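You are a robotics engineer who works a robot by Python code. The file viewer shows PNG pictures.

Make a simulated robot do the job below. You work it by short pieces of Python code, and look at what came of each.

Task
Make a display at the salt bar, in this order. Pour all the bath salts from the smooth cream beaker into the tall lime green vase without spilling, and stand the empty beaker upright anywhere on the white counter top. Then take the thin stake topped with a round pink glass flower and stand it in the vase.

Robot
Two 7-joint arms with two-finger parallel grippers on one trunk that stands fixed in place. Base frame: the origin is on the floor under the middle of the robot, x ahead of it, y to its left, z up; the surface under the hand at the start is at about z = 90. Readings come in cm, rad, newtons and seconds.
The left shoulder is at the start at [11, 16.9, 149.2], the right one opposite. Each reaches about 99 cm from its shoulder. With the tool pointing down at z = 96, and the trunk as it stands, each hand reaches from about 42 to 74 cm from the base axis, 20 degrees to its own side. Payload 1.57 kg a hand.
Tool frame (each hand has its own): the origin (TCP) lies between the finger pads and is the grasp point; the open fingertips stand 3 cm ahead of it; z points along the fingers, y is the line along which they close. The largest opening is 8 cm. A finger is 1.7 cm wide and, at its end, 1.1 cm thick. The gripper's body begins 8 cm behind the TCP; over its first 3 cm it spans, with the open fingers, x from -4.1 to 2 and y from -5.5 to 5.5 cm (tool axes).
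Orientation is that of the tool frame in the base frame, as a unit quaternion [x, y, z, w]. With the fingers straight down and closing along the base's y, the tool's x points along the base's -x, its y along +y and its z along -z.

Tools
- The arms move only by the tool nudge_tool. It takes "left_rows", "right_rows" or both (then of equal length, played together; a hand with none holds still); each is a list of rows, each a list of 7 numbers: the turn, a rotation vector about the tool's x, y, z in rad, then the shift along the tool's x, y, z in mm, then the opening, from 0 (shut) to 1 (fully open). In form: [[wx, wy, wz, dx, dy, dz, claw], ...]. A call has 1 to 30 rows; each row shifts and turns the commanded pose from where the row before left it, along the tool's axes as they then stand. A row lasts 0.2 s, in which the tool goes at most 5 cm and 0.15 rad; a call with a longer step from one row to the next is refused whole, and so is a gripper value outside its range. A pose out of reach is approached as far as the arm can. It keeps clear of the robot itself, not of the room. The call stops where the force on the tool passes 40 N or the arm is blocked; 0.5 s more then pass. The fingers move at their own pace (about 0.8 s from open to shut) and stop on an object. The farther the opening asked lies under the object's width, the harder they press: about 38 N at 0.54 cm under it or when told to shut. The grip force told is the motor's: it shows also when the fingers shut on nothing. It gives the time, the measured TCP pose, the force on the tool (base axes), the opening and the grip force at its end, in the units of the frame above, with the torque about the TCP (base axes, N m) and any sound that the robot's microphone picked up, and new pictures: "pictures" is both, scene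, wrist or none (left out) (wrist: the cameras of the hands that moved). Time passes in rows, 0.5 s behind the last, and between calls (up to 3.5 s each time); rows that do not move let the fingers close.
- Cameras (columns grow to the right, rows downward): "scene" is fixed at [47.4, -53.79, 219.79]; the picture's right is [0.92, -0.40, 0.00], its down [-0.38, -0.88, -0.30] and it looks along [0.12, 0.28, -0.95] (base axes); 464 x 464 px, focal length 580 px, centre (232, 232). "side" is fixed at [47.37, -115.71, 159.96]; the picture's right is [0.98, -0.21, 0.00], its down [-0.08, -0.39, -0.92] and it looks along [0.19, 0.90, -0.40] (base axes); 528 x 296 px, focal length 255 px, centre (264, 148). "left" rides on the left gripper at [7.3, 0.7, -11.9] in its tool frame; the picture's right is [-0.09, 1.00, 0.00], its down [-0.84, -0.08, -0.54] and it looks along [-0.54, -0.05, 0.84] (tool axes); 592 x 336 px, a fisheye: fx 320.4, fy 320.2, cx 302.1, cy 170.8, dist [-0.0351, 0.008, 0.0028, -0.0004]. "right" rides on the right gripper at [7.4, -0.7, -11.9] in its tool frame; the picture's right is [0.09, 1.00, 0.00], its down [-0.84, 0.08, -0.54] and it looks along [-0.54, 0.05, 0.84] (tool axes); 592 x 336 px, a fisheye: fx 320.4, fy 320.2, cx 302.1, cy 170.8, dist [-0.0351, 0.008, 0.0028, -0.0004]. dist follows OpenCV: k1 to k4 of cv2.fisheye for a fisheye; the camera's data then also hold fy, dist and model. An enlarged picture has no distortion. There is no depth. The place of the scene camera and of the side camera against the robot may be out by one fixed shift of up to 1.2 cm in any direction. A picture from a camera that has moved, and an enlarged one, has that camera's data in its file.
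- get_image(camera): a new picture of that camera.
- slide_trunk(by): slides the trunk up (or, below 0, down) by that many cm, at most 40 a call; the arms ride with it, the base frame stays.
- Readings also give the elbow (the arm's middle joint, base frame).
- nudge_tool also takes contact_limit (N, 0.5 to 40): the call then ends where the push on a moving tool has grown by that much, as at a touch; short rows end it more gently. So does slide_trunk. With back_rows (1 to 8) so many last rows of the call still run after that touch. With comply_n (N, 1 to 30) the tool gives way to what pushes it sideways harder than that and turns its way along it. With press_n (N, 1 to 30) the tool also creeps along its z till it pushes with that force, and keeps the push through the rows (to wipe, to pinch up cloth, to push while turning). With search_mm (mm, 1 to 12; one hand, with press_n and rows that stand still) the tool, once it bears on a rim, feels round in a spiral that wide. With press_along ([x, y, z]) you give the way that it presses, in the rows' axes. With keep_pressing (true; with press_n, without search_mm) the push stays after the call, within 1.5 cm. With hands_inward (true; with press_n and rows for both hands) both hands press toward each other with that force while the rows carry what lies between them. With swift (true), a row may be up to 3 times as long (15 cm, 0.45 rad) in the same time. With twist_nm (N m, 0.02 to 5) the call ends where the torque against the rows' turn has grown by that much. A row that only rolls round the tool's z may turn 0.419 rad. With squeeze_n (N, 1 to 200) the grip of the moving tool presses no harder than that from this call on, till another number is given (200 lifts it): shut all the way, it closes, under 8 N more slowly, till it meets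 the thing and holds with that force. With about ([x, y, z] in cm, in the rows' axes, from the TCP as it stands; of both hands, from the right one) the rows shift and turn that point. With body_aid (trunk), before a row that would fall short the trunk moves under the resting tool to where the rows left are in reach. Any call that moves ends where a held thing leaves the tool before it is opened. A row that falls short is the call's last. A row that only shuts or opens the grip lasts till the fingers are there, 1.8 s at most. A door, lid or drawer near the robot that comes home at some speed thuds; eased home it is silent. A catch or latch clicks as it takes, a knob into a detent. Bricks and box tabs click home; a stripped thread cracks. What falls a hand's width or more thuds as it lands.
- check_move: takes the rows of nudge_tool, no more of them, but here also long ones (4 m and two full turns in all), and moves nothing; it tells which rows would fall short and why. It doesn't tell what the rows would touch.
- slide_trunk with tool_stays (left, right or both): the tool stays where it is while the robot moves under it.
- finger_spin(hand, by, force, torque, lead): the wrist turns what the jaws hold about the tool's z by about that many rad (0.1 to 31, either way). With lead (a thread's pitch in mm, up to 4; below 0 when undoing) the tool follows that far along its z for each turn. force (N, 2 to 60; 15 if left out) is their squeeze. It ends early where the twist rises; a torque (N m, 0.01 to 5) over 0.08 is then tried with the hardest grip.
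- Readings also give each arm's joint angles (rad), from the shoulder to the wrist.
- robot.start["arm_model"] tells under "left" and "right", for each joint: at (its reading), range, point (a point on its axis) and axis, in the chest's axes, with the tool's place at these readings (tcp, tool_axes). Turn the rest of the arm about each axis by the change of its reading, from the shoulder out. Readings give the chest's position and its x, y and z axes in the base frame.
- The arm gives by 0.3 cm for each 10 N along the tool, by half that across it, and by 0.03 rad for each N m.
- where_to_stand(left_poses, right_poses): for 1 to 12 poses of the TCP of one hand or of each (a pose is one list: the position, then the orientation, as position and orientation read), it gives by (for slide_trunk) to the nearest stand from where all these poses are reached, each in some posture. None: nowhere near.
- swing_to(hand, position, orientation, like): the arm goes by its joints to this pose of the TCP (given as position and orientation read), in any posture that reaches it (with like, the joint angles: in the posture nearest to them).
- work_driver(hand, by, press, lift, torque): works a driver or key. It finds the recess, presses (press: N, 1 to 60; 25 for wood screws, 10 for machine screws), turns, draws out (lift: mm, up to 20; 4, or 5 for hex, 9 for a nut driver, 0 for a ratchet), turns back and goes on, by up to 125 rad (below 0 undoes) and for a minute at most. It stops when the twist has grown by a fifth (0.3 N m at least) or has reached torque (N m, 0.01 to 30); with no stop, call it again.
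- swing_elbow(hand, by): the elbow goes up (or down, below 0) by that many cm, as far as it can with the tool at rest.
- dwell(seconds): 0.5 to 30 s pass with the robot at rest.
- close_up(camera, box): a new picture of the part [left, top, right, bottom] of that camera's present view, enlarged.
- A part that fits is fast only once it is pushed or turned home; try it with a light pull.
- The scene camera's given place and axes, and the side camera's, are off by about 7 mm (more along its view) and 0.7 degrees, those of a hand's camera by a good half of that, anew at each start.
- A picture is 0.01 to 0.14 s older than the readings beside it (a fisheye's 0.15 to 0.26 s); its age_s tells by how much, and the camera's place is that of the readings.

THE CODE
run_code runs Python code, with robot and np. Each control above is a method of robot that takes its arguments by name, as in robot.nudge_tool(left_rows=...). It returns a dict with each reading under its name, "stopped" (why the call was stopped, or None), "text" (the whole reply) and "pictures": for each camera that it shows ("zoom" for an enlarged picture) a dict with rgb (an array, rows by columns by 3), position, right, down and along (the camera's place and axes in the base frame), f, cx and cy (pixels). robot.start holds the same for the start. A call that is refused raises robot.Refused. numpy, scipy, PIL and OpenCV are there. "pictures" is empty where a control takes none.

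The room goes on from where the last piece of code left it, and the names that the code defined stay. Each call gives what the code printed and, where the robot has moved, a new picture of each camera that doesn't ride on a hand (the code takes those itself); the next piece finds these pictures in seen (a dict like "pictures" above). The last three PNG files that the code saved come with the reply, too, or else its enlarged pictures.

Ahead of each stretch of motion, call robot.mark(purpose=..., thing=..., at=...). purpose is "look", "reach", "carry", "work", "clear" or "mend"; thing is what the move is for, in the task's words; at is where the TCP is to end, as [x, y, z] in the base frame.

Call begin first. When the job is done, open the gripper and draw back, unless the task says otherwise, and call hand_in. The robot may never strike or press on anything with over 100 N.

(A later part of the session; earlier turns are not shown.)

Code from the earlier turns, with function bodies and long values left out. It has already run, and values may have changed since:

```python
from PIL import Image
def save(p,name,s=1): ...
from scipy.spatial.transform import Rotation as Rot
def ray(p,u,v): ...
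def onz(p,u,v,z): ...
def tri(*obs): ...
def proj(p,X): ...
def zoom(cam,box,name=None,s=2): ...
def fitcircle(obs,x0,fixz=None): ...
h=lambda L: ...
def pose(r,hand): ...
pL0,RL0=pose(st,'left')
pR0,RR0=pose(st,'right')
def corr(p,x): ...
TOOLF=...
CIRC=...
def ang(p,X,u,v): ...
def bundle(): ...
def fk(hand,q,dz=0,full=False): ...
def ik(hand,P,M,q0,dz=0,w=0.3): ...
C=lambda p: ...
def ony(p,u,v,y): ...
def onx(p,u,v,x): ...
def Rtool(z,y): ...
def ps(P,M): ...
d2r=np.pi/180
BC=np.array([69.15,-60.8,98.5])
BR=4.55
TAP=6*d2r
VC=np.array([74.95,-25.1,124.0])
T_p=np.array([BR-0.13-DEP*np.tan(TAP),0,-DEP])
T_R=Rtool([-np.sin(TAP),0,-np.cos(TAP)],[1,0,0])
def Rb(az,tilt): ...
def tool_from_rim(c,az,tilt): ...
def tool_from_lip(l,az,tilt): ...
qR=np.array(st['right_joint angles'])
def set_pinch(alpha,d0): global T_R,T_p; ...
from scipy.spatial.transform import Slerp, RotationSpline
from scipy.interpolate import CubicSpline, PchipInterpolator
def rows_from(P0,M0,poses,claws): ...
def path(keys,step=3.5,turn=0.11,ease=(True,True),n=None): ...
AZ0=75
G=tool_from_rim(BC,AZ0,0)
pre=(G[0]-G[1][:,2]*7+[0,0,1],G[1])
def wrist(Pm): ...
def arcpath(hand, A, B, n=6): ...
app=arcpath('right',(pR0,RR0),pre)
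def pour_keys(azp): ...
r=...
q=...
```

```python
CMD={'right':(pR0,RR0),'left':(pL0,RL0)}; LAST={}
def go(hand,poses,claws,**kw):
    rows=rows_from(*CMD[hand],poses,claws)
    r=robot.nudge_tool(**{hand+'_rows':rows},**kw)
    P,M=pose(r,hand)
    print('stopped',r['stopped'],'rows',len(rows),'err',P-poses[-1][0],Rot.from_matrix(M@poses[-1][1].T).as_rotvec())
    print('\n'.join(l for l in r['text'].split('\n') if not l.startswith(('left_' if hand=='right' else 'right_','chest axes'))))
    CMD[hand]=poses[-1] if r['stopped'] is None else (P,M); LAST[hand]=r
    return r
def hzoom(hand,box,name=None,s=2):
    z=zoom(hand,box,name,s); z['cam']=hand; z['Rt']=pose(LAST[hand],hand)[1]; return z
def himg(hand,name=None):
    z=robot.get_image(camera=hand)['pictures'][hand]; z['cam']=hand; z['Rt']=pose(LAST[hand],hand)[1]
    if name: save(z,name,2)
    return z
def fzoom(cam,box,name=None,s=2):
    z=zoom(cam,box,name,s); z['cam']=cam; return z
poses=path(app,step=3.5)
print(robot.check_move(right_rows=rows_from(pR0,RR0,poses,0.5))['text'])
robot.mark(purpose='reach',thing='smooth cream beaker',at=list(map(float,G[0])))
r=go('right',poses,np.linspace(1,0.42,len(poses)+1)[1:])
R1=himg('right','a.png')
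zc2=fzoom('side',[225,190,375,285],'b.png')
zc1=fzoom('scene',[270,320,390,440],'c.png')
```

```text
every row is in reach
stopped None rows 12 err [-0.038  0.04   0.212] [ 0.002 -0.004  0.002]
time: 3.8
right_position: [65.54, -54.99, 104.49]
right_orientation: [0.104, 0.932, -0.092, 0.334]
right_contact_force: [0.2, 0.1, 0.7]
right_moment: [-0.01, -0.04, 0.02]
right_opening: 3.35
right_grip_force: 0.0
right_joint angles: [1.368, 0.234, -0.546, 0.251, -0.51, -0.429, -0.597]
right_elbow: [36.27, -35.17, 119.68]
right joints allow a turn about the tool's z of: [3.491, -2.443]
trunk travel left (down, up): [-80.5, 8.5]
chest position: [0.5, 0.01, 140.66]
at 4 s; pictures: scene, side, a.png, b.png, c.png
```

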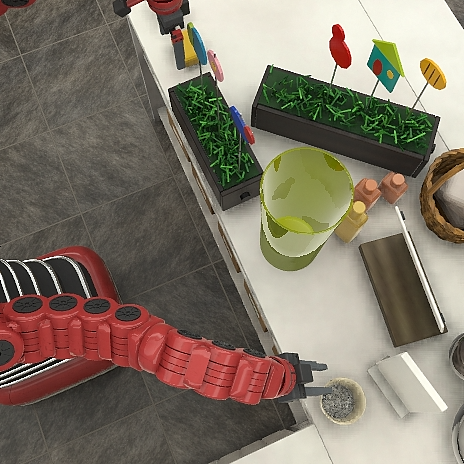

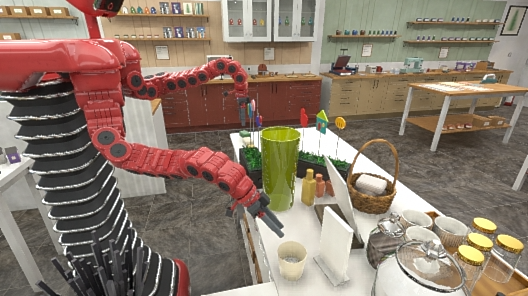

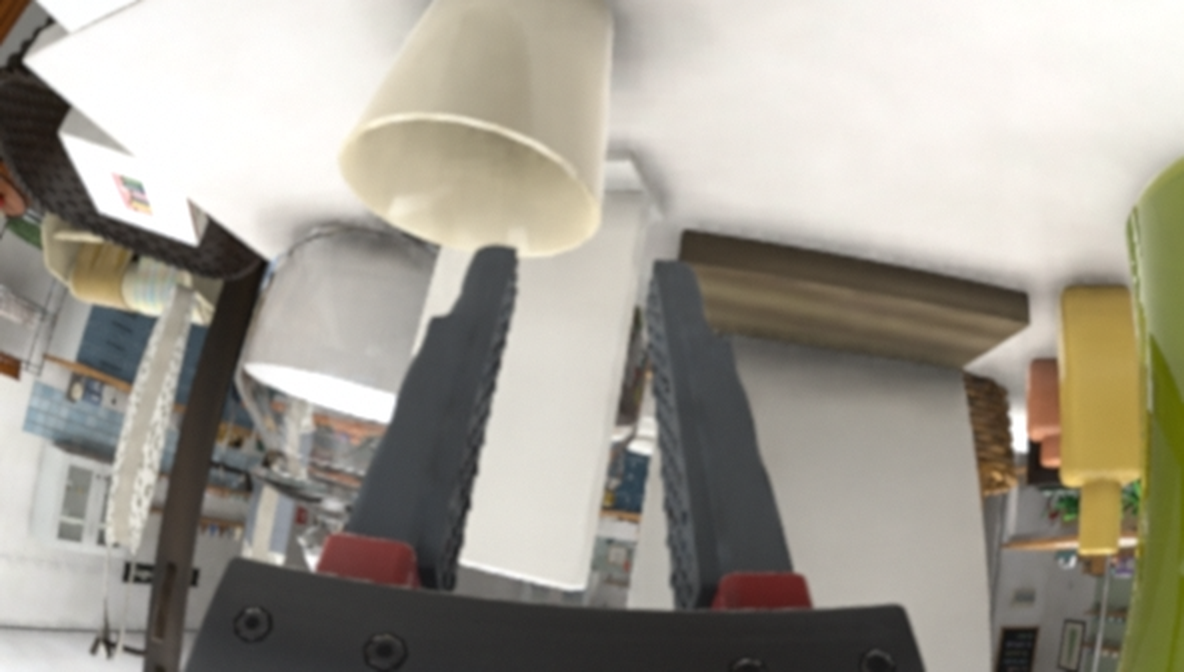

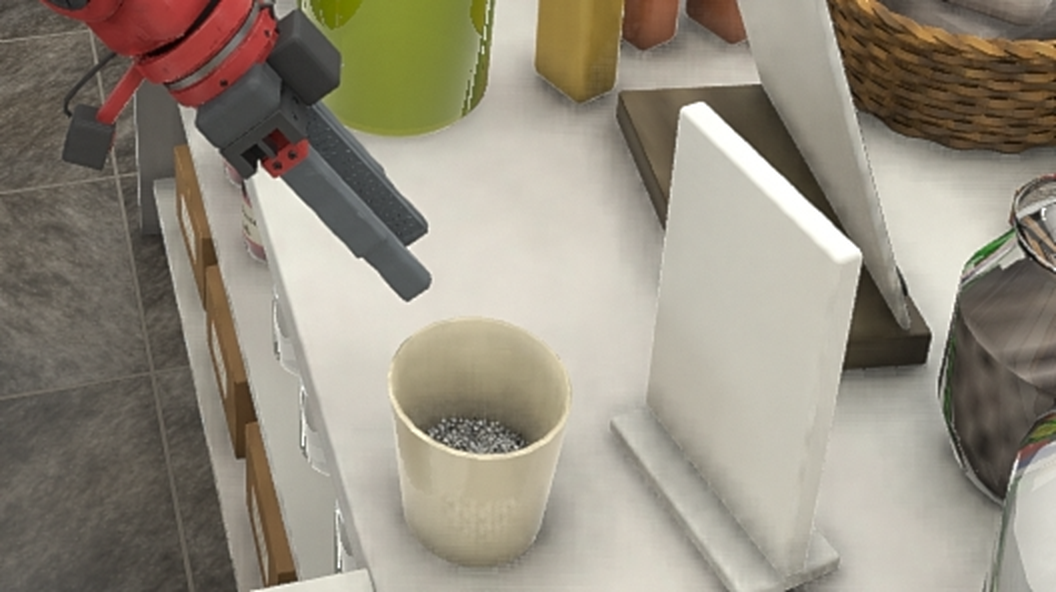

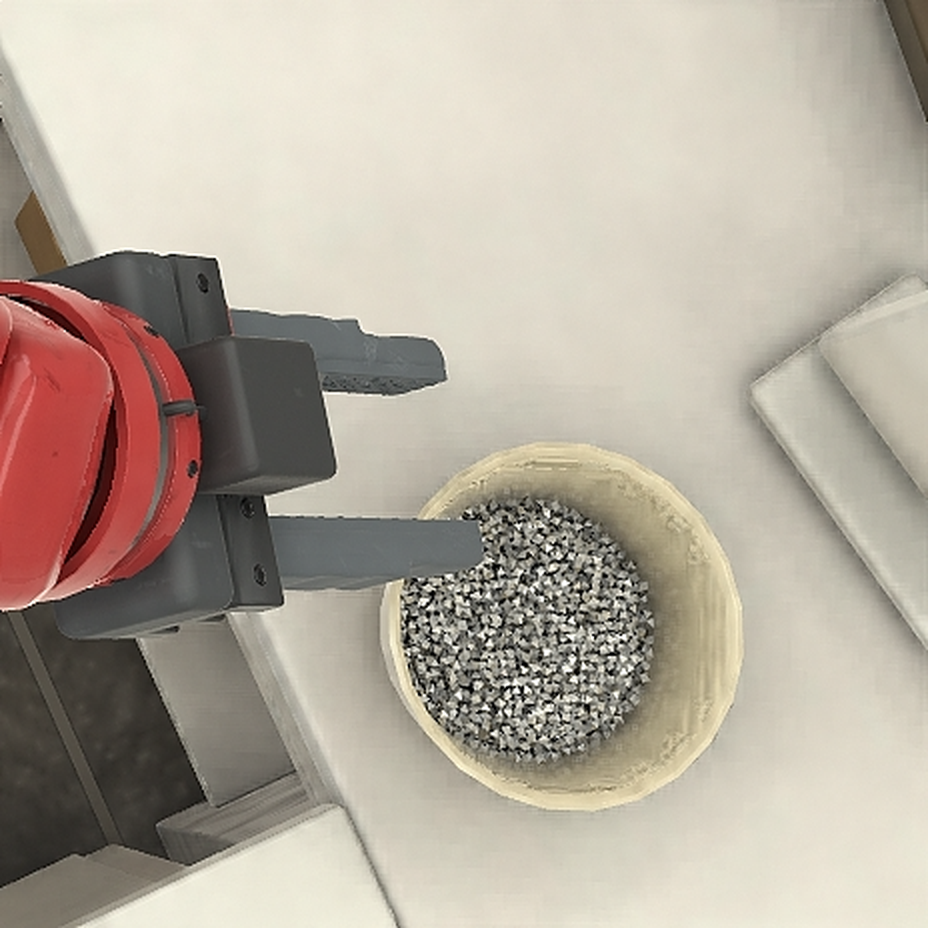

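```python
pR1,RR1=pose(LAST['right'],'right')
zc3=hzoom('right',[150,0,390,190],'a.png')
from PIL import ImageDraw
def circ(c,r,B=np.eye(3),n=48): 
    a=np.linspace(0,2*np.pi,n,endpoint=False); return np.array(c)+(B@np.stack([r*np.cos(a),r*np.sin(a),0*a])).T
def overlay(p,sets,name,s=2):
    im=Image.fromarray(p['rgb']).resize((p['rgb'].shape[1]*s,p['rgb'].shape[0]*s),Image.LANCZOS); d=ImageDraw.Draw(im)
    for X,col in sets:
        for u,v in proj(C(p),np.array(X))*s: d.ellipse([u-2,v-2,u+2,v+2],fill=col)
    im.save(name)
tips=lambda P,M,o:[P+M@[x,y,3] for x in (-.85,.85) for y in (-o/2,o/2)]
sets=[(circ(BC,BR),'red'),(tips(pR1,RR1,3.35),'cyan')]
overlay(zc3,sets,'a.png');overlay(zc1,sets,'b.png');overlay(zc2,sets,'c.png')
```

```text
at 4 s; pictures: a.png, b.png, c.png
```

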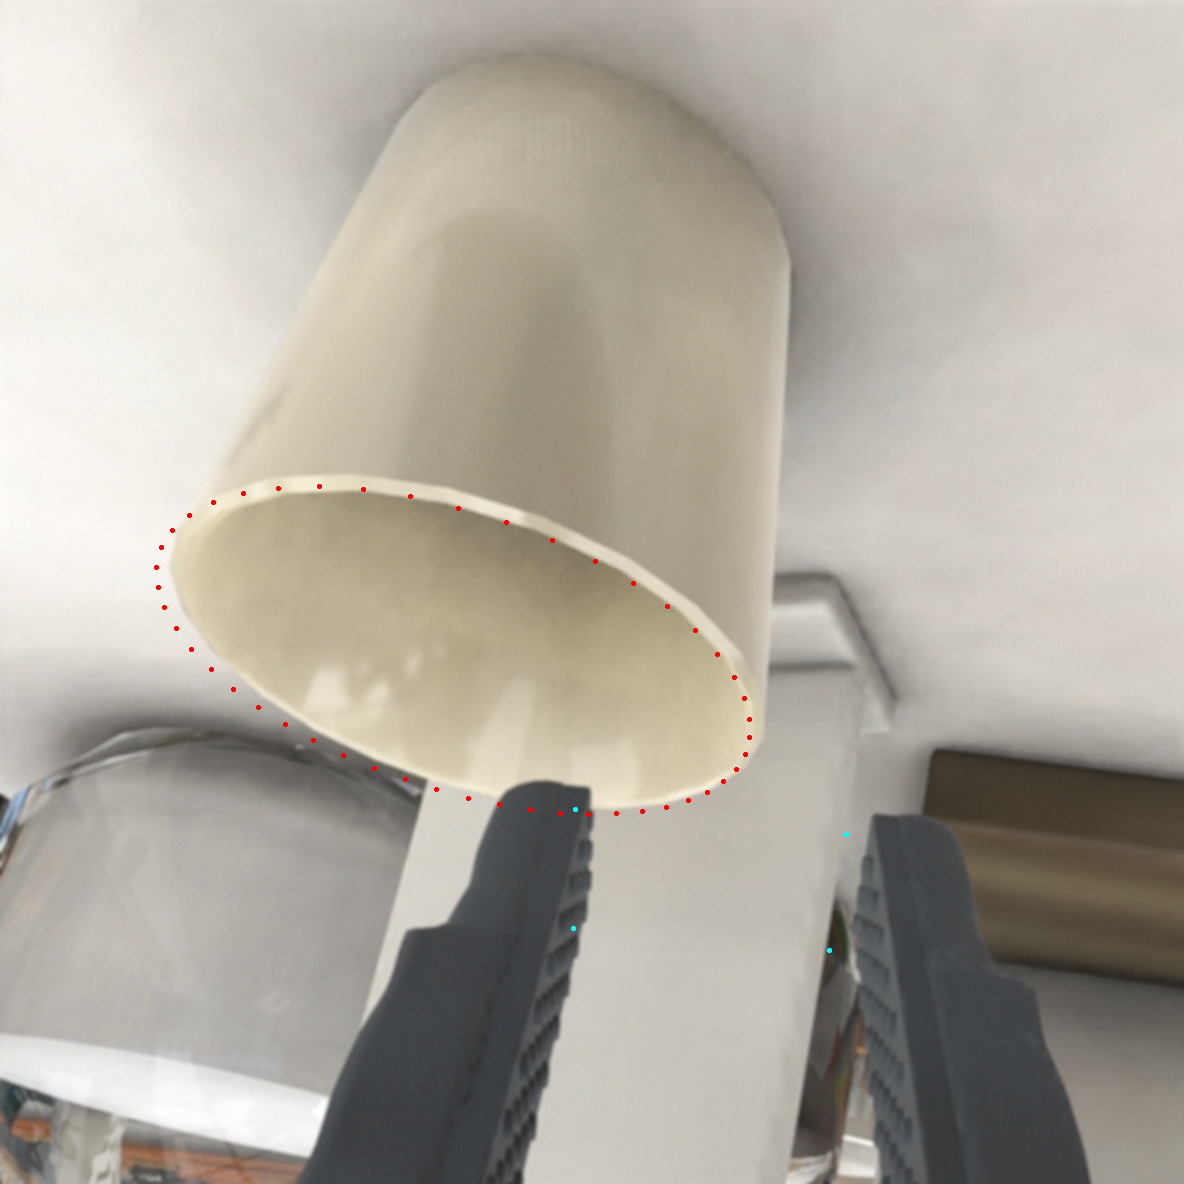

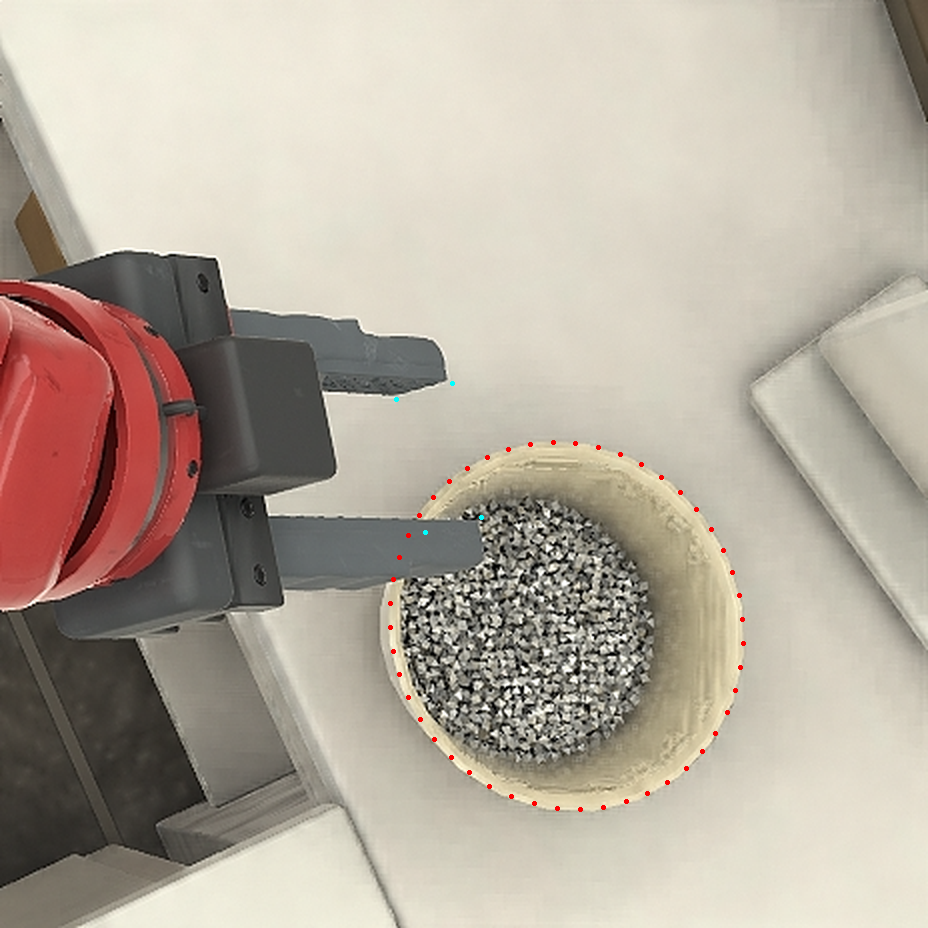

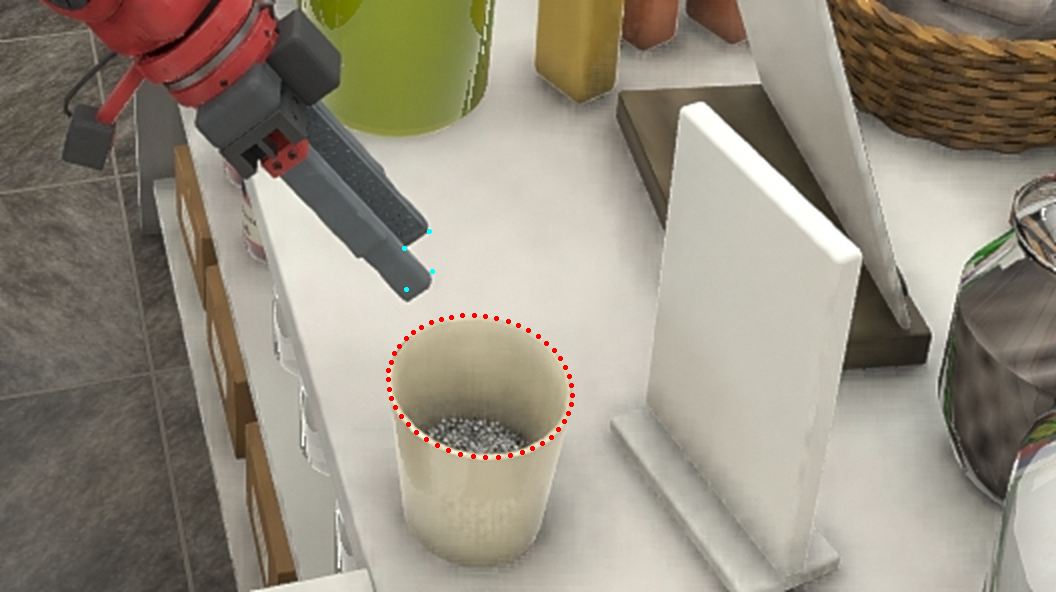

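```python
TOOLF+= [((0.85,1.675,3),pR1,RR1,zc3,873,815),((0.85,-1.675,3),pR1,RR1,zc3,590,787)]*3+[((-0.85,1.675,3),pR1,RR1,zc1,447,380),((0.85,1.675,3),pR1,RR1,zc1,396,396),((-0.85,-1.675,3),pR1,RR1,zc1,480,520),((-0.85,1.675,3),pR1,RR1,zc2,429,231),('scr',pR1,RR1,zc2,285.5,161)]
CIRC['brim'][0].append((zc3,h([(170,565),(177,530),(215,500),(275,479),(355,474),(450,487),(545,519),(635,561),(700,610),(745,665),(764,715),(757,755),(720,785),(660,806),(490,800),(400,775),(300,728),(220,660),(183,610)])))
CIRC['bfoot'][0].append((zc3,h([(430,85),(475,62),(530,55),(600,68),(680,108),(750,170),(785,235)])))
CX,PT=bundle()
```

```text
cams [[ 0.085 -0.69  -0.548 -0.    -0.002 -0.006]
 [-0.205 -1.062  0.082 -0.007 -0.004 -0.012]
 [ 0.27  -0.358 -0.244  0.004  0.002 -0.001]
 [ 0.451  0.191  0.041  0.     0.001 -0.011]] [-0.002 -4.956  3.033 -0.043 -5.445 -7.259] rms 0.7353466553807884 9.540968283751111
P1 [ 64.282 -11.344  89.99 ]
P2 [ 64.223 -11.358  99.881]
P3 [63.235 18.135 99.696]
P4 [73.947 18.526 99.859]
P6 [ 62.932 -63.113  89.906]
P7 [ 87.929 -27.591 106.982]
P8 [ 95.007 -22.477 100.876]
P9 [ 80.312 -69.347  90.732]
P10 [ 86.118 -55.813  90.119]
pinktop [ 68.846   1.352 133.173]
bluetop [ 69.357  -8.754 128.198]
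signT1 [ 80.38  -57.245 110.714]
signT2 [ 82.389 -69.003 110.841]
signB1 [ 78.181 -57.745  90.755]
boardT1 [ 90.877 -32.677 116.951]
boardT2 [ 86.962 -56.408 117.75 ]
brim [ 69.184 -60.879   4.595  98.563]
bfoot [ 69.189 -60.883   3.67   90.162]
vrim [ 74.979 -25.104   8.318 124.053]
vfoot [ 74.978 -25.107   6.593  90.635]
at 4 s; pictures: none, as the robot has not moved
```

```python
BC=np.array([69.18,-60.87,98.55]); BR=4.57
set_pinch(40,0.6); G=tool_from_rim(BC,AZ0,0)
Gc=(G[0]+[0.03,-0.03,-0.15],G[1])
poses=path([CMD['right'],Gc],step=2.0)
r=go('right',poses,0.42)
pR2,RR2=pose(r,'right')
zd3=hzoom('right',[130,40,400,260]); zd2=fzoom('side',[245,215,345,285]); zd1=fzoom('scene',[300,355,380,435])
sets=[(circ(BC,BR),'red'),(tips(pR2,RR2,3.35),'cyan')]
overlay(zd3,sets,'a.png');overlay(zd1,sets,'b.png');overlay(zd2,sets,'c.png')
print(pR2-G[0])
```

```text
stopped None rows 6 err [0.026 0.147 0.055] [-0.     0.001  0.003]
time: 6.4
right_position: [69.87, -56.67, 97.9]
right_orientation: [0.103, 0.933, -0.093, 0.332]
right_contact_force: [0.6, -0.3, 0.5]
right_moment: [-0.02, 0.01, 0.0]
right_opening: 3.35
right_grip_force: 0.0
right_joint angles: [1.269, 0.368, -0.391, 0.063, -0.204, -0.262, -0.344]
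right_elbow: [37.61, -41.55, 120.56]
right joints allow a turn about the tool's z of: [3.491, -2.618]
trunk travel left (down, up): [-80.5, 8.5]
chest position: [0.51, -0.01, 140.66]
[ 0.056  0.117 -0.095]
at 6 s; pictures: scene, side, a.png, b.png, c.png
```

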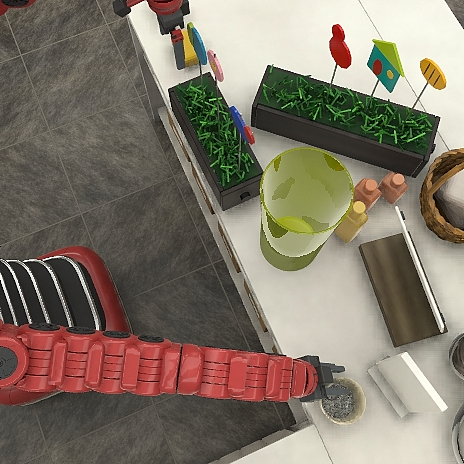

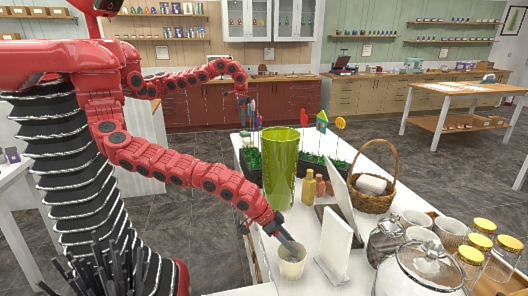

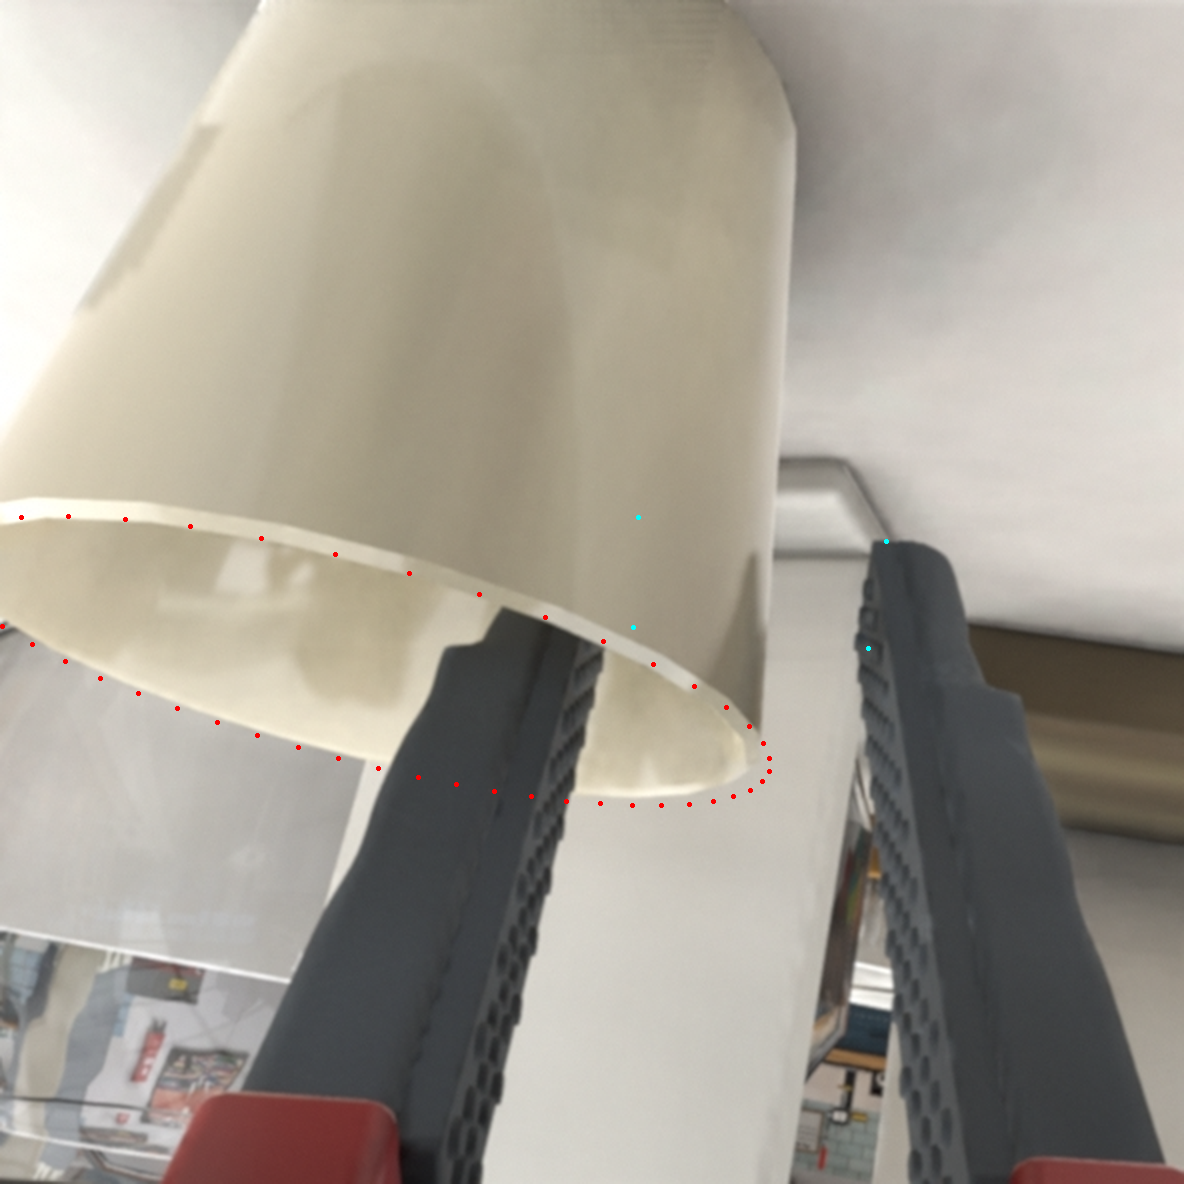

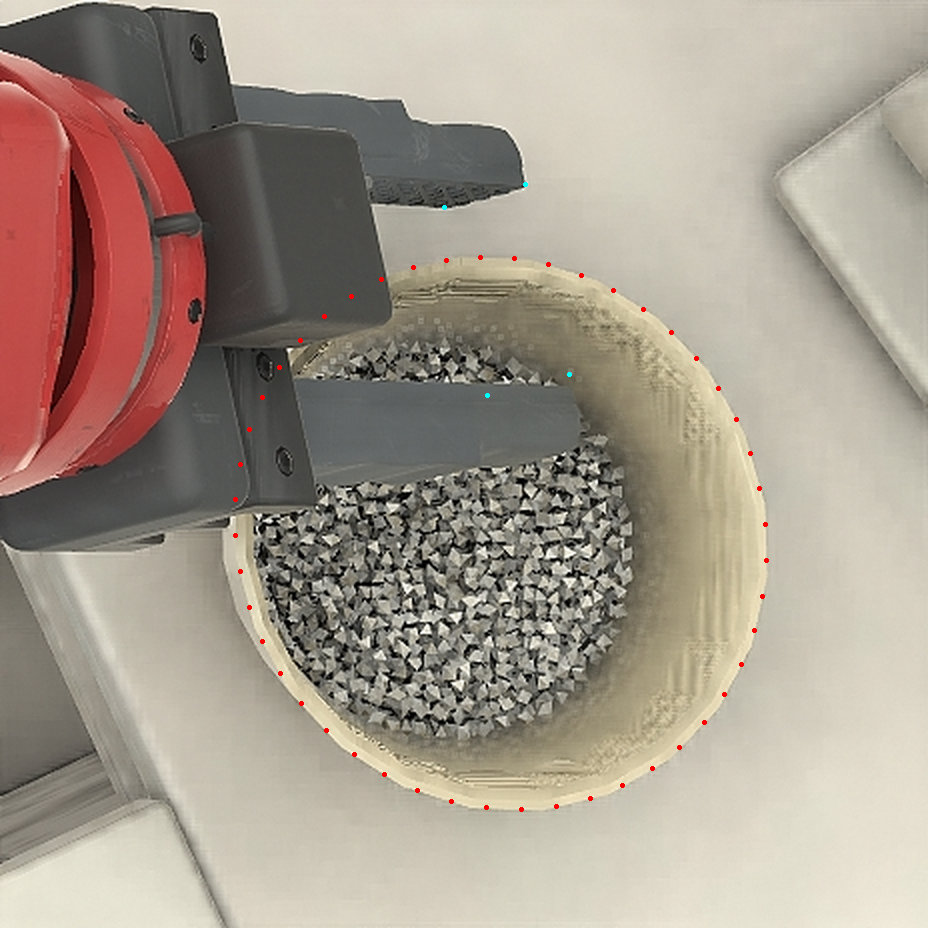

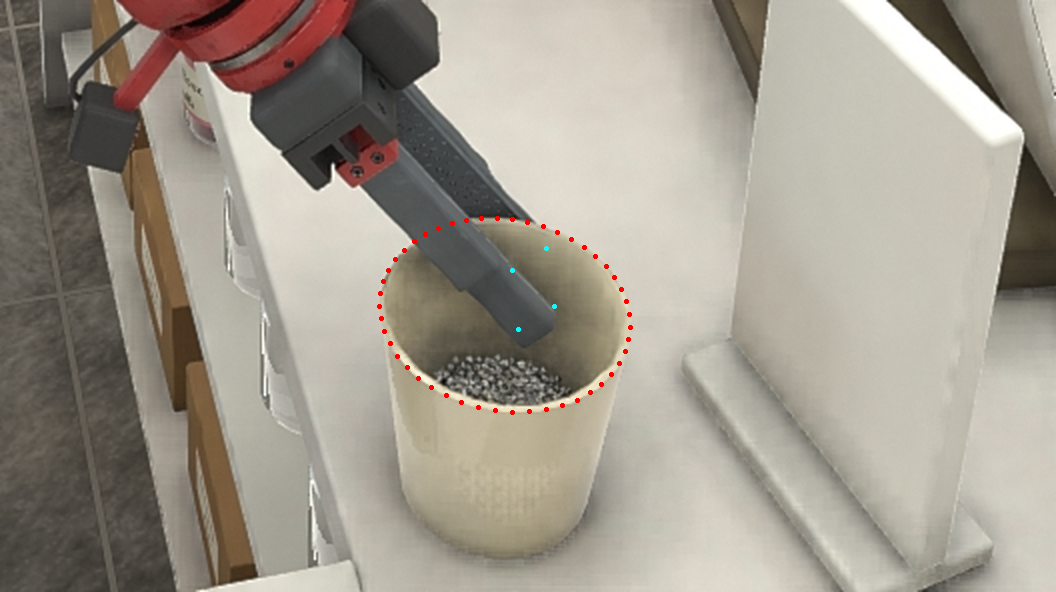

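```python
Gc=(Gc[0]+[-0.03,-0.1,0],Gc[1])
r=go('right',[Gc]*5,[0.3,0.19,0.12,0.05,0.0])
pR2,RR2=pose(r,'right')
zd3=hzoom('right',[130,40,400,260]); zd2=fzoom('side',[245,215,345,285]); zd1=fzoom('scene',[300,355,380,435])
sets=[(circ(BC,BR),'red'),(circ(BC-[0,0,8.4],3.67),'blue')]
overlay(zd3,sets,'a.png');overlay(zd1,sets,'b.png');overlay(zd2,sets,'c.png')
print(pR2-G[0])
```

```text
stopped None rows 5 err [0.046 0.157 0.045] [-0.003  0.003  0.   ]
time: 8.2
right_position: [69.86, -56.76, 97.89]
right_orientation: [0.104, 0.933, -0.095, 0.331]
right_contact_force: [1.4, 0.6, -0.1]
right_mean force: [0.29, -0.07, 0.5]
right_moment: [-0.03, 0.07, 0.06]
right_opening: 0.8
right_grip_force: 28.4
right_joint angles: [1.265, 0.37, -0.389, 0.063, -0.206, -0.262, -0.342]
right_elbow: [37.98, -41.4, 120.95]
right joints allow a turn about the tool's z of: [3.491, -2.618]
trunk travel left (down, up): [-80.5, 8.5]
chest position: [0.5, -0.01, 140.66]
[ 0.046  0.027 -0.105]
at 8 s; pictures: scene, side, a.png, b.png, c.png
```

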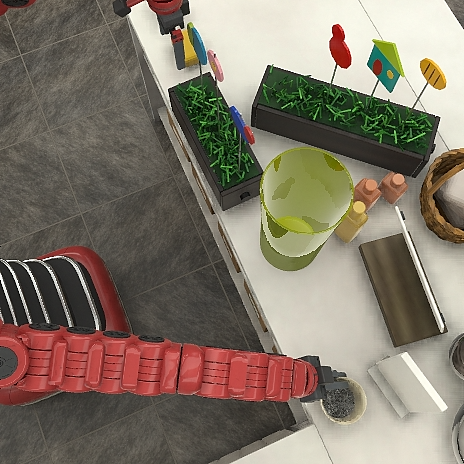

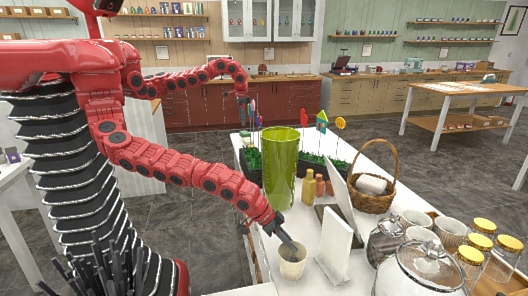

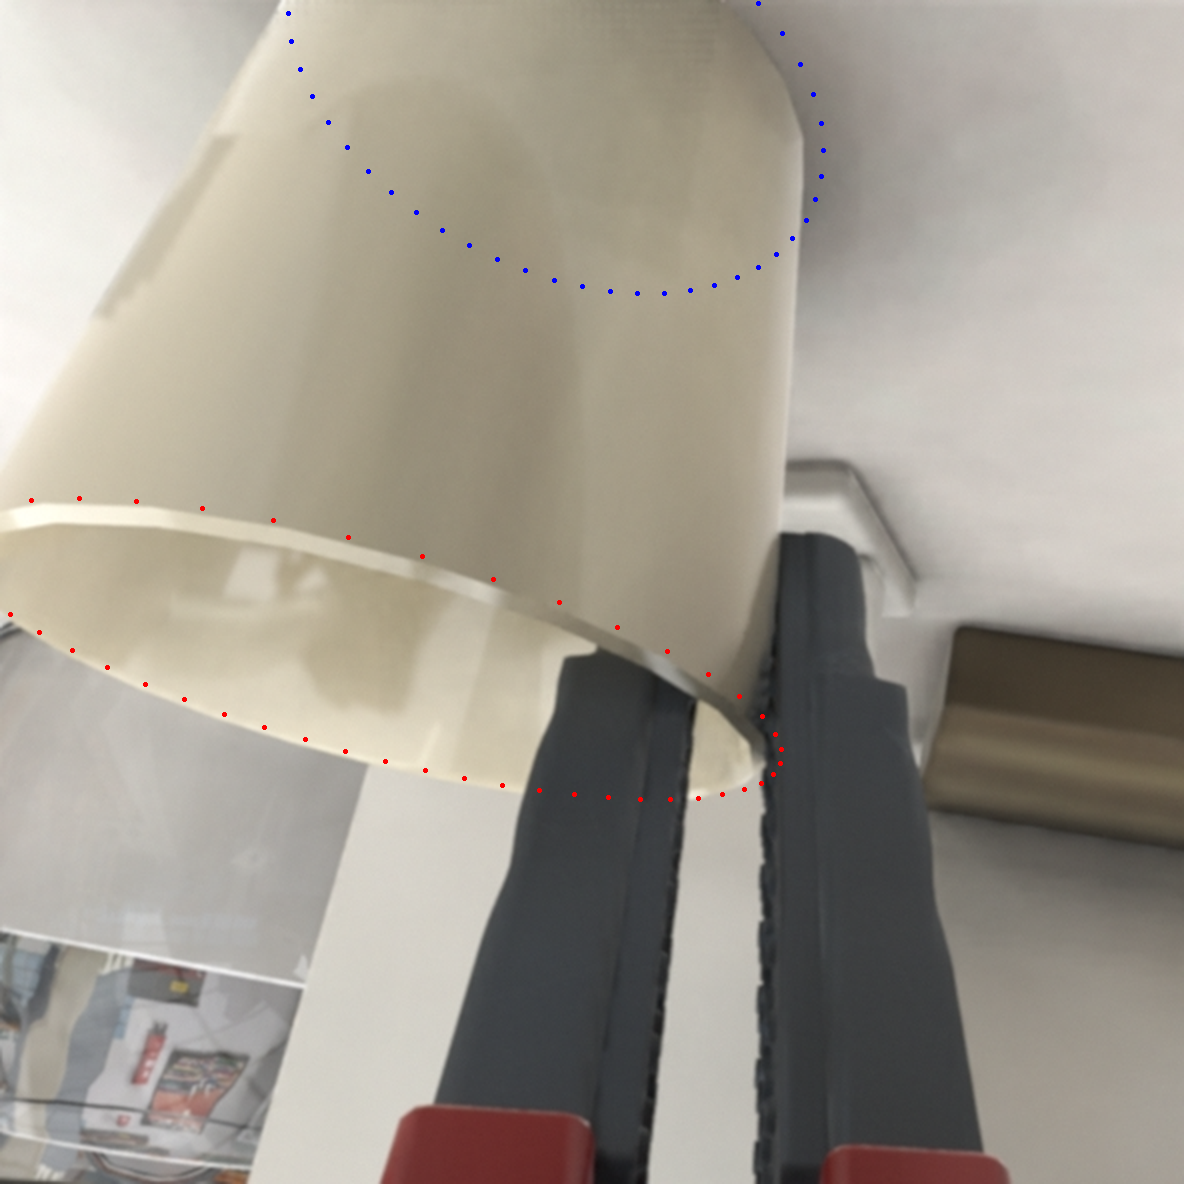

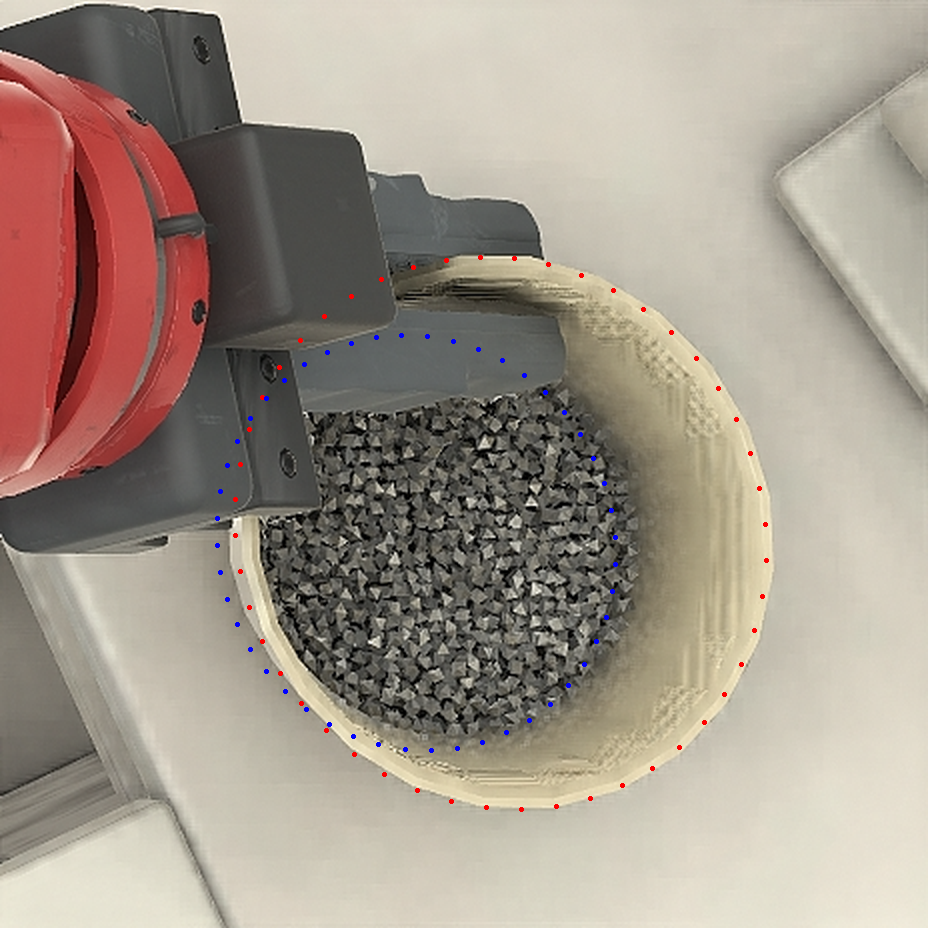

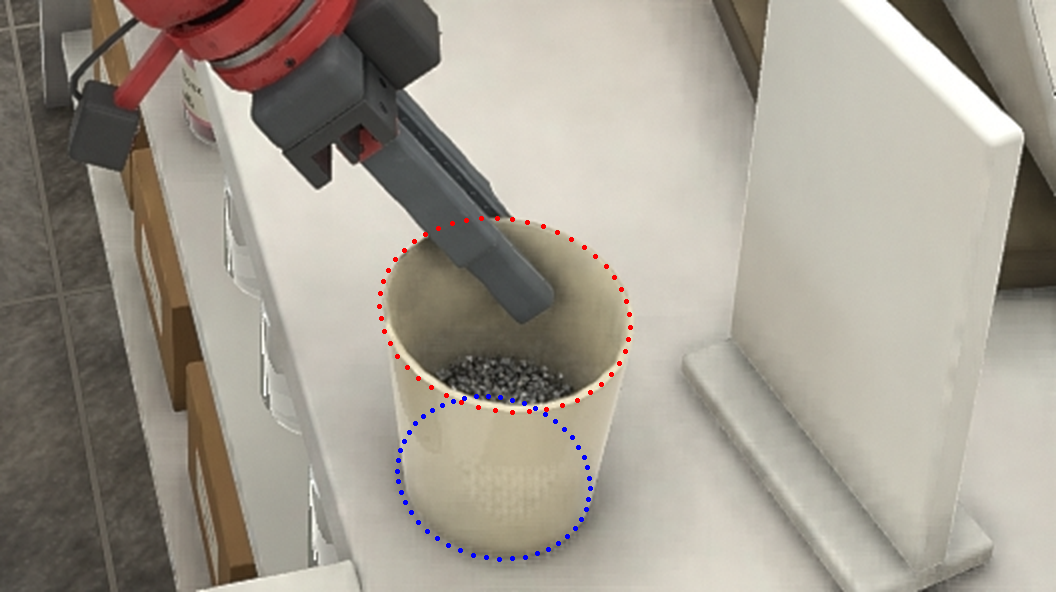

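```python
AZP=90
K=pour_keys(AZP)
robot.mark(purpose='carry',thing='smooth cream beaker',at=list(map(float,K[4][0])))
up=(Gc[0]+[-0.2,0.6,6],Gc[1])
r=go('right',path([CMD['right'],up],step=1.6),0.0)
pR3,RR3=pose(r,'right')
def beaker_from_tool(P,M):
    B=M@T_R.T; return P-B@T_p,B
def bsets(P,M):
    c,B=beaker_from_tool(P,M); return [(circ(c,BR,B),'red'),(circ(c-B[:,2]*8.4,3.6,B),'blue')]
ze3=hzoom('right',[130,40,400,260]); ze2=fzoom('side',[235,195,365,285]); ze1=fzoom('scene',[305,355,385,435])
sets=bsets(pR3,RR3)
overlay(ze3,sets,'a.png');overlay(ze1,sets,'b.png');overlay(ze2,sets,'c.png')
```

```text
stopped None rows 6 err [-0.004  0.047  0.145] [ 0.001  0.    -0.   ]
time: 9.9
right_position: [69.61, -56.27, 103.99]
right_orientation: [0.105, 0.933, -0.093, 0.332]
right_contact_force: [0.2, -0.1, -3.1]
right_moment: [0.11, -0.03, -0.03]
right_opening: 0.8
right_grip_force: 28.7
right_joint angles: [1.321, 0.339, -0.461, 0.147, -0.302, -0.361, -0.372]
right_elbow: [37.59, -39.87, 122.46]
right joints allow a turn about the tool's z of: [3.316, -2.793]
trunk travel left (down, up): [-80.5, 8.5]
chest position: [0.43, -0.13, 140.57]
at 10 s; pictures: scene, side, a.png, b.png, c.png
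```

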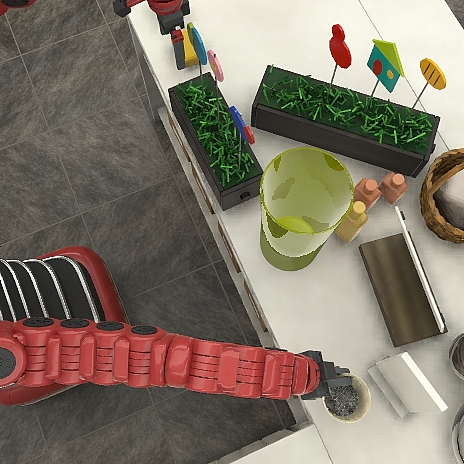

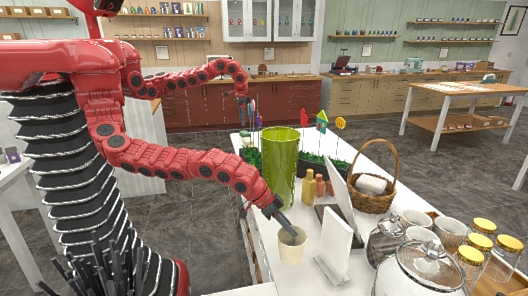

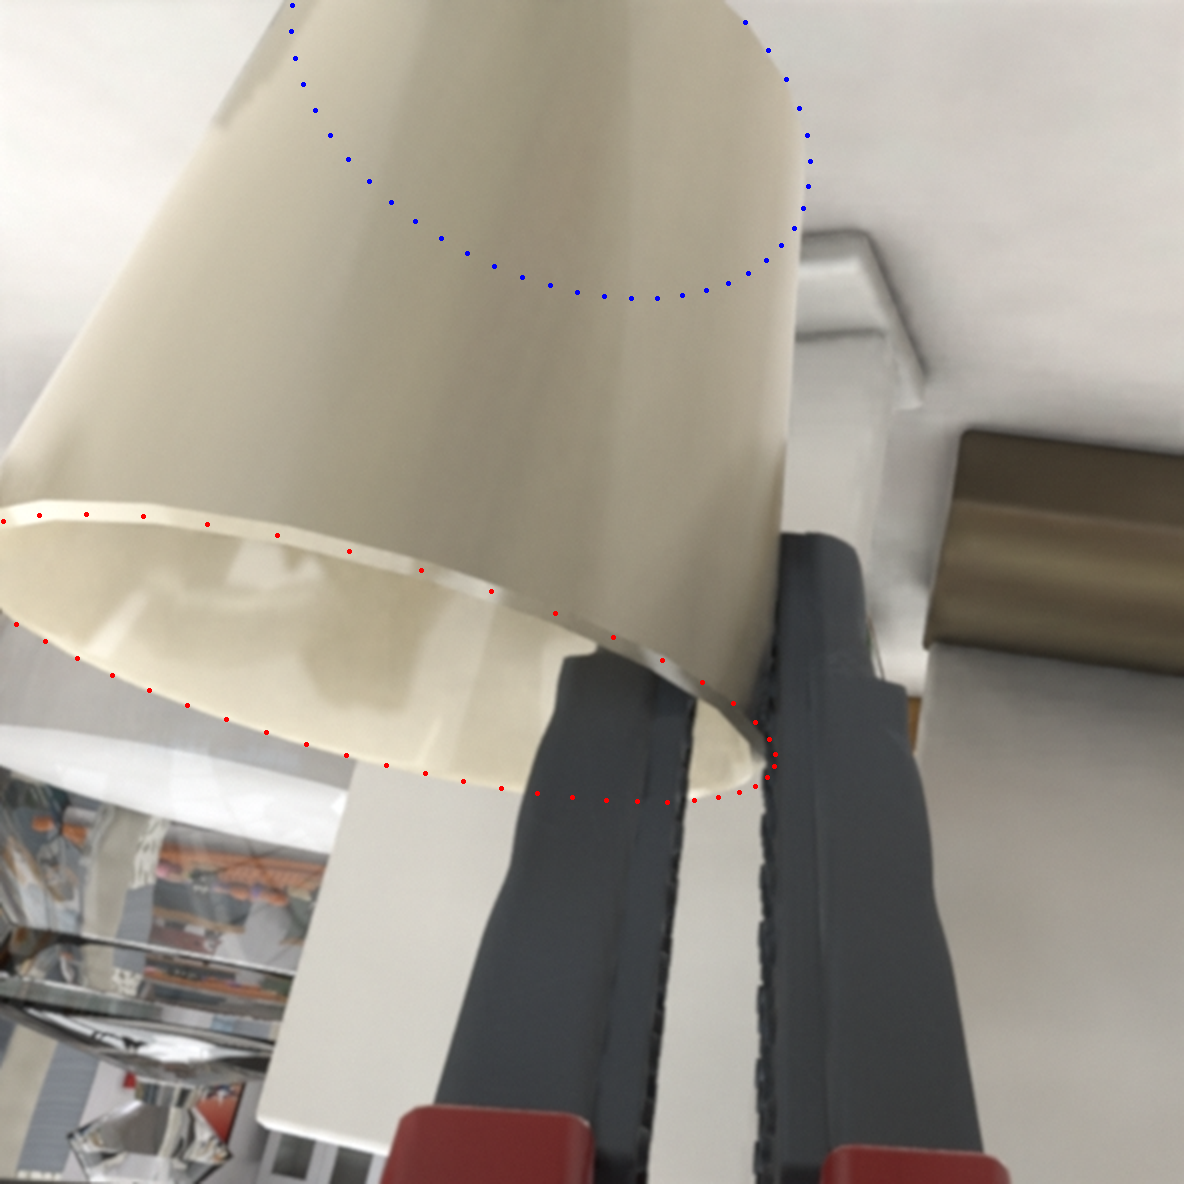

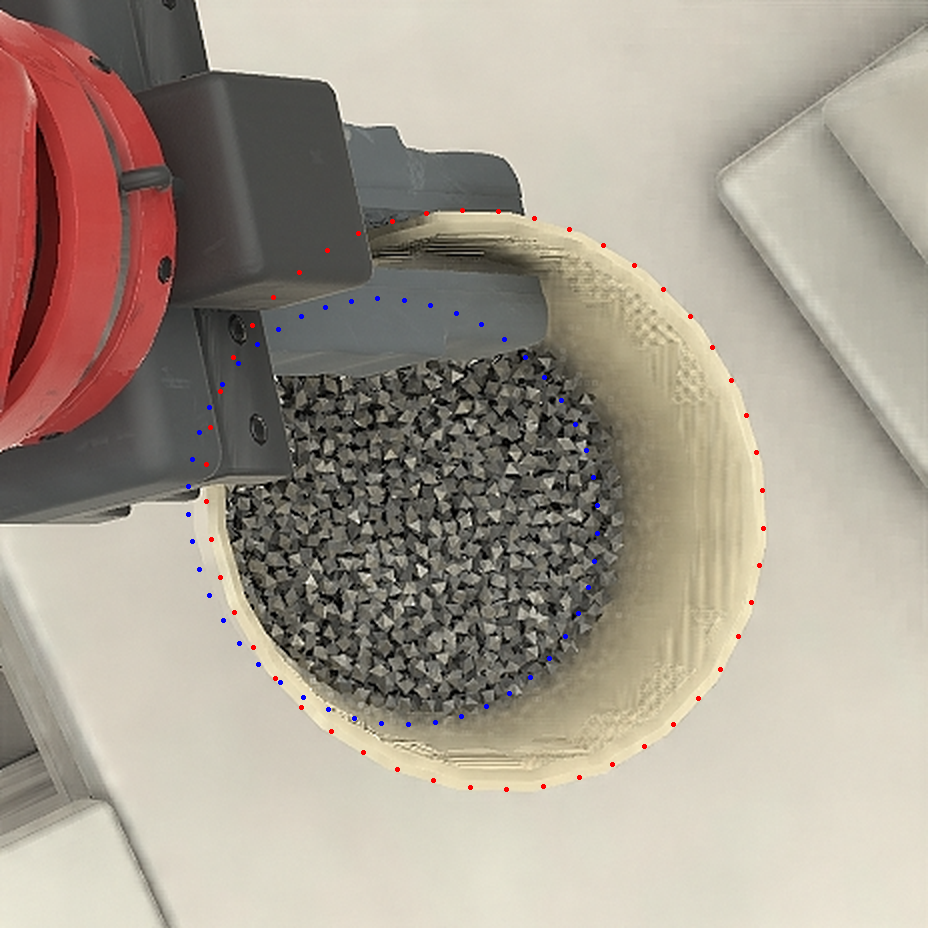

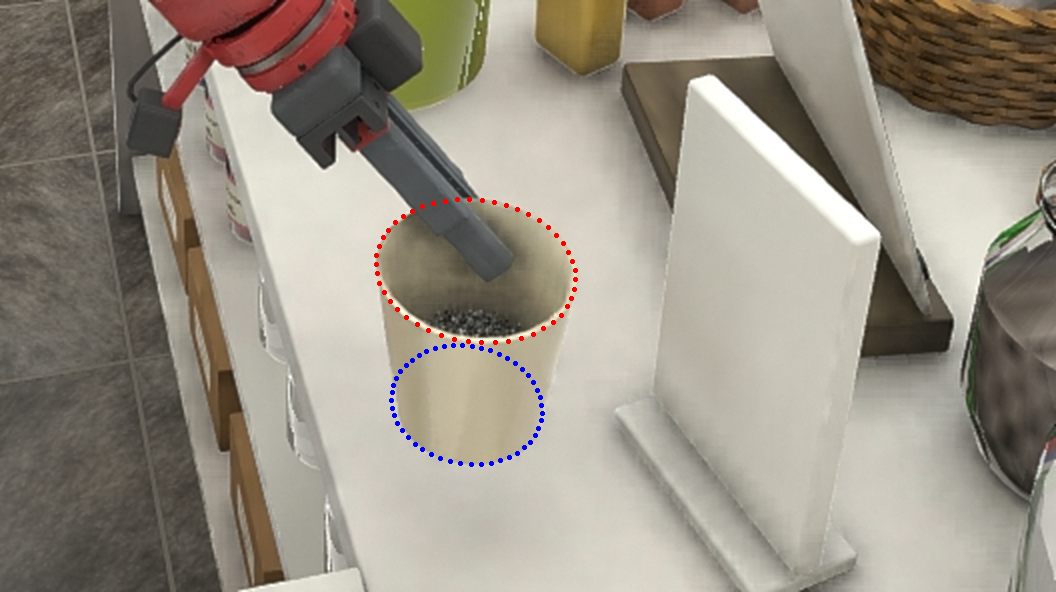

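```python
from scipy.spatial import cKDTree
def box(x,y,z,s=0.7):
    g=np.meshgrid(*[np.linspace(a,b,max(2,int((b-a)/s)+1)) for a,b in (x,y,z)]); return np.stack([k.ravel() for k in g],1)
def handcloud(o):
    L=[box((-.9,.9),(o/2,o/2+1.1),(-1,3)),box((-.9,.9),(-o/2-1.1,-o/2),(-1,3)),box((-.9,.9),(o/2,o/2+1.7),(-8,0.3)),box((-.9,.9),(-o/2-1.7,-o/2),(-8,0.3)),box((-2,2),(-4.2,4.2),(-12,-7.8)),box((-4.1,-2),(-2,2),(-12,-8)),box((3,10),(-2.5,2.5),(-15,-11))]
    L+=[circ([0,0,-z],3.6 if z<15 else 4.8) for z in np.arange(12,24,1.)]
    return np.concatenate(L)
bk=np.concatenate([circ([0,0,-d],BR-d*0.11) for d in np.linspace(0,8.5,10)]); bk_t=(bk-T_p)@T_R
VC=np.array([74.98,-25.1,124.05])
vase=np.concatenate([circ([VC[0],VC[1],z],6.55+(z-90)/34*1.77,n=120) for z in np.linspace(90,124.05,70)])
blue=np.concatenate([box((69,70),(-14.5,-5),(121,128.2)),box((69.3,69.5),(-8.9,-8.6),(100,122))])
pink=box((68.4,69.2),(-2.5,4.5),(126,133.2)); bird=np.concatenate([box((67.5,69),(5,17),(120,129.5)),box((68.2,68.5),(10.8,11.2),(100,121))])
signs=np.concatenate([box((80.3,83.5),(-69,-57),(90,111)),box((86.9,92),(-56.5,-32.6),(105,118))])
OB={k:cKDTree(v) for k,v in dict(vase=vase,blue=blue,pink=pink,bird=bird,signs=signs).items()}
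def clear(poses,cloud,keys=None):
    return {k:round(float(min(OB[k].query(P+cloud@M.T)[0].min() for P,M in poses)),1) for k in (keys or OB)}
cl=np.concatenate([handcloud(0.8),bk_t])
keys=[CMD['right'],tool_from_rim([69.8,-55,120],AZ0+3,0),tool_from_rim([72,-44,133],AZ0+8,8),tool_from_lip(VC+[-0.5,-9,10],AZP-2,30),tool_from_lip(VC+[0,0,7],AZP,52)]
poses=path(keys,step=3.0,turn=0.09)
print(len(poses),clear(poses,cl))
hh=PchipInterpolator([52,70,85,100,140],[7,4.6,3,2.3,2.3]); yy=PchipInterpolator([52,75,140],[0,1.2,1.2])
pour=lambda t: tool_from_lip(VC+[0,float(yy(t)),float(hh(t))],AZP,t)
for t in (52,60,70,80,90,100,120,130,140): print(t,clear([pour(t)],cl))
txt=robot.check_move(right_rows=rows_from(*CMD['right'],poses+[pour(t) for t in (80,100,120,135)],0))['text']; print(txt)
```

```text
23 {'vase': 2.7, 'blue': 2.1, 'pink': 11.8, 'bird': 19.3, 'signs': 6.6}
52 {'vase': 2.7, 'blue': 2.1, 'pink': 11.8, 'bird': 19.3, 'signs': 18.4}
60 {'vase': 2.4, 'blue': 1.8, 'pink': 11.5, 'bird': 19.0, 'signs': 17.8}
70 {'vase': 2.8, 'blue': 1.8, 'pink': 11.5, 'bird': 19.1, 'signs': 17.2}
80 {'vase': 3.0, 'blue': 1.9, 'pink': 12.2, 'bird': 19.8, 'signs': 16.4}
90 {'vase': 3.4, 'blue': 2.4, 'pink': 13.1, 'bird': 20.6, 'signs': 15.9}
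100 {'vase': 4.2, 'blue': 3.2, 'pink': 13.7, 'bird': 21.2, 'signs': 15.5}
120 {'vase': 3.2, 'blue': 5.5, 'pink': 15.3, 'bird': 22.7, 'signs': 15.1}
130 {'vase': 1.7, 'blue': 6.8, 'pink': 16.3, 'bird': 23.8, 'signs': 14.7}
140 {'vase': 0.3, 'blue': 7.9, 'pink': 17.4, 'bird': 25.1, 'signs': 14.3}
every row is in reach
at 10 s; pictures: scene, side
```

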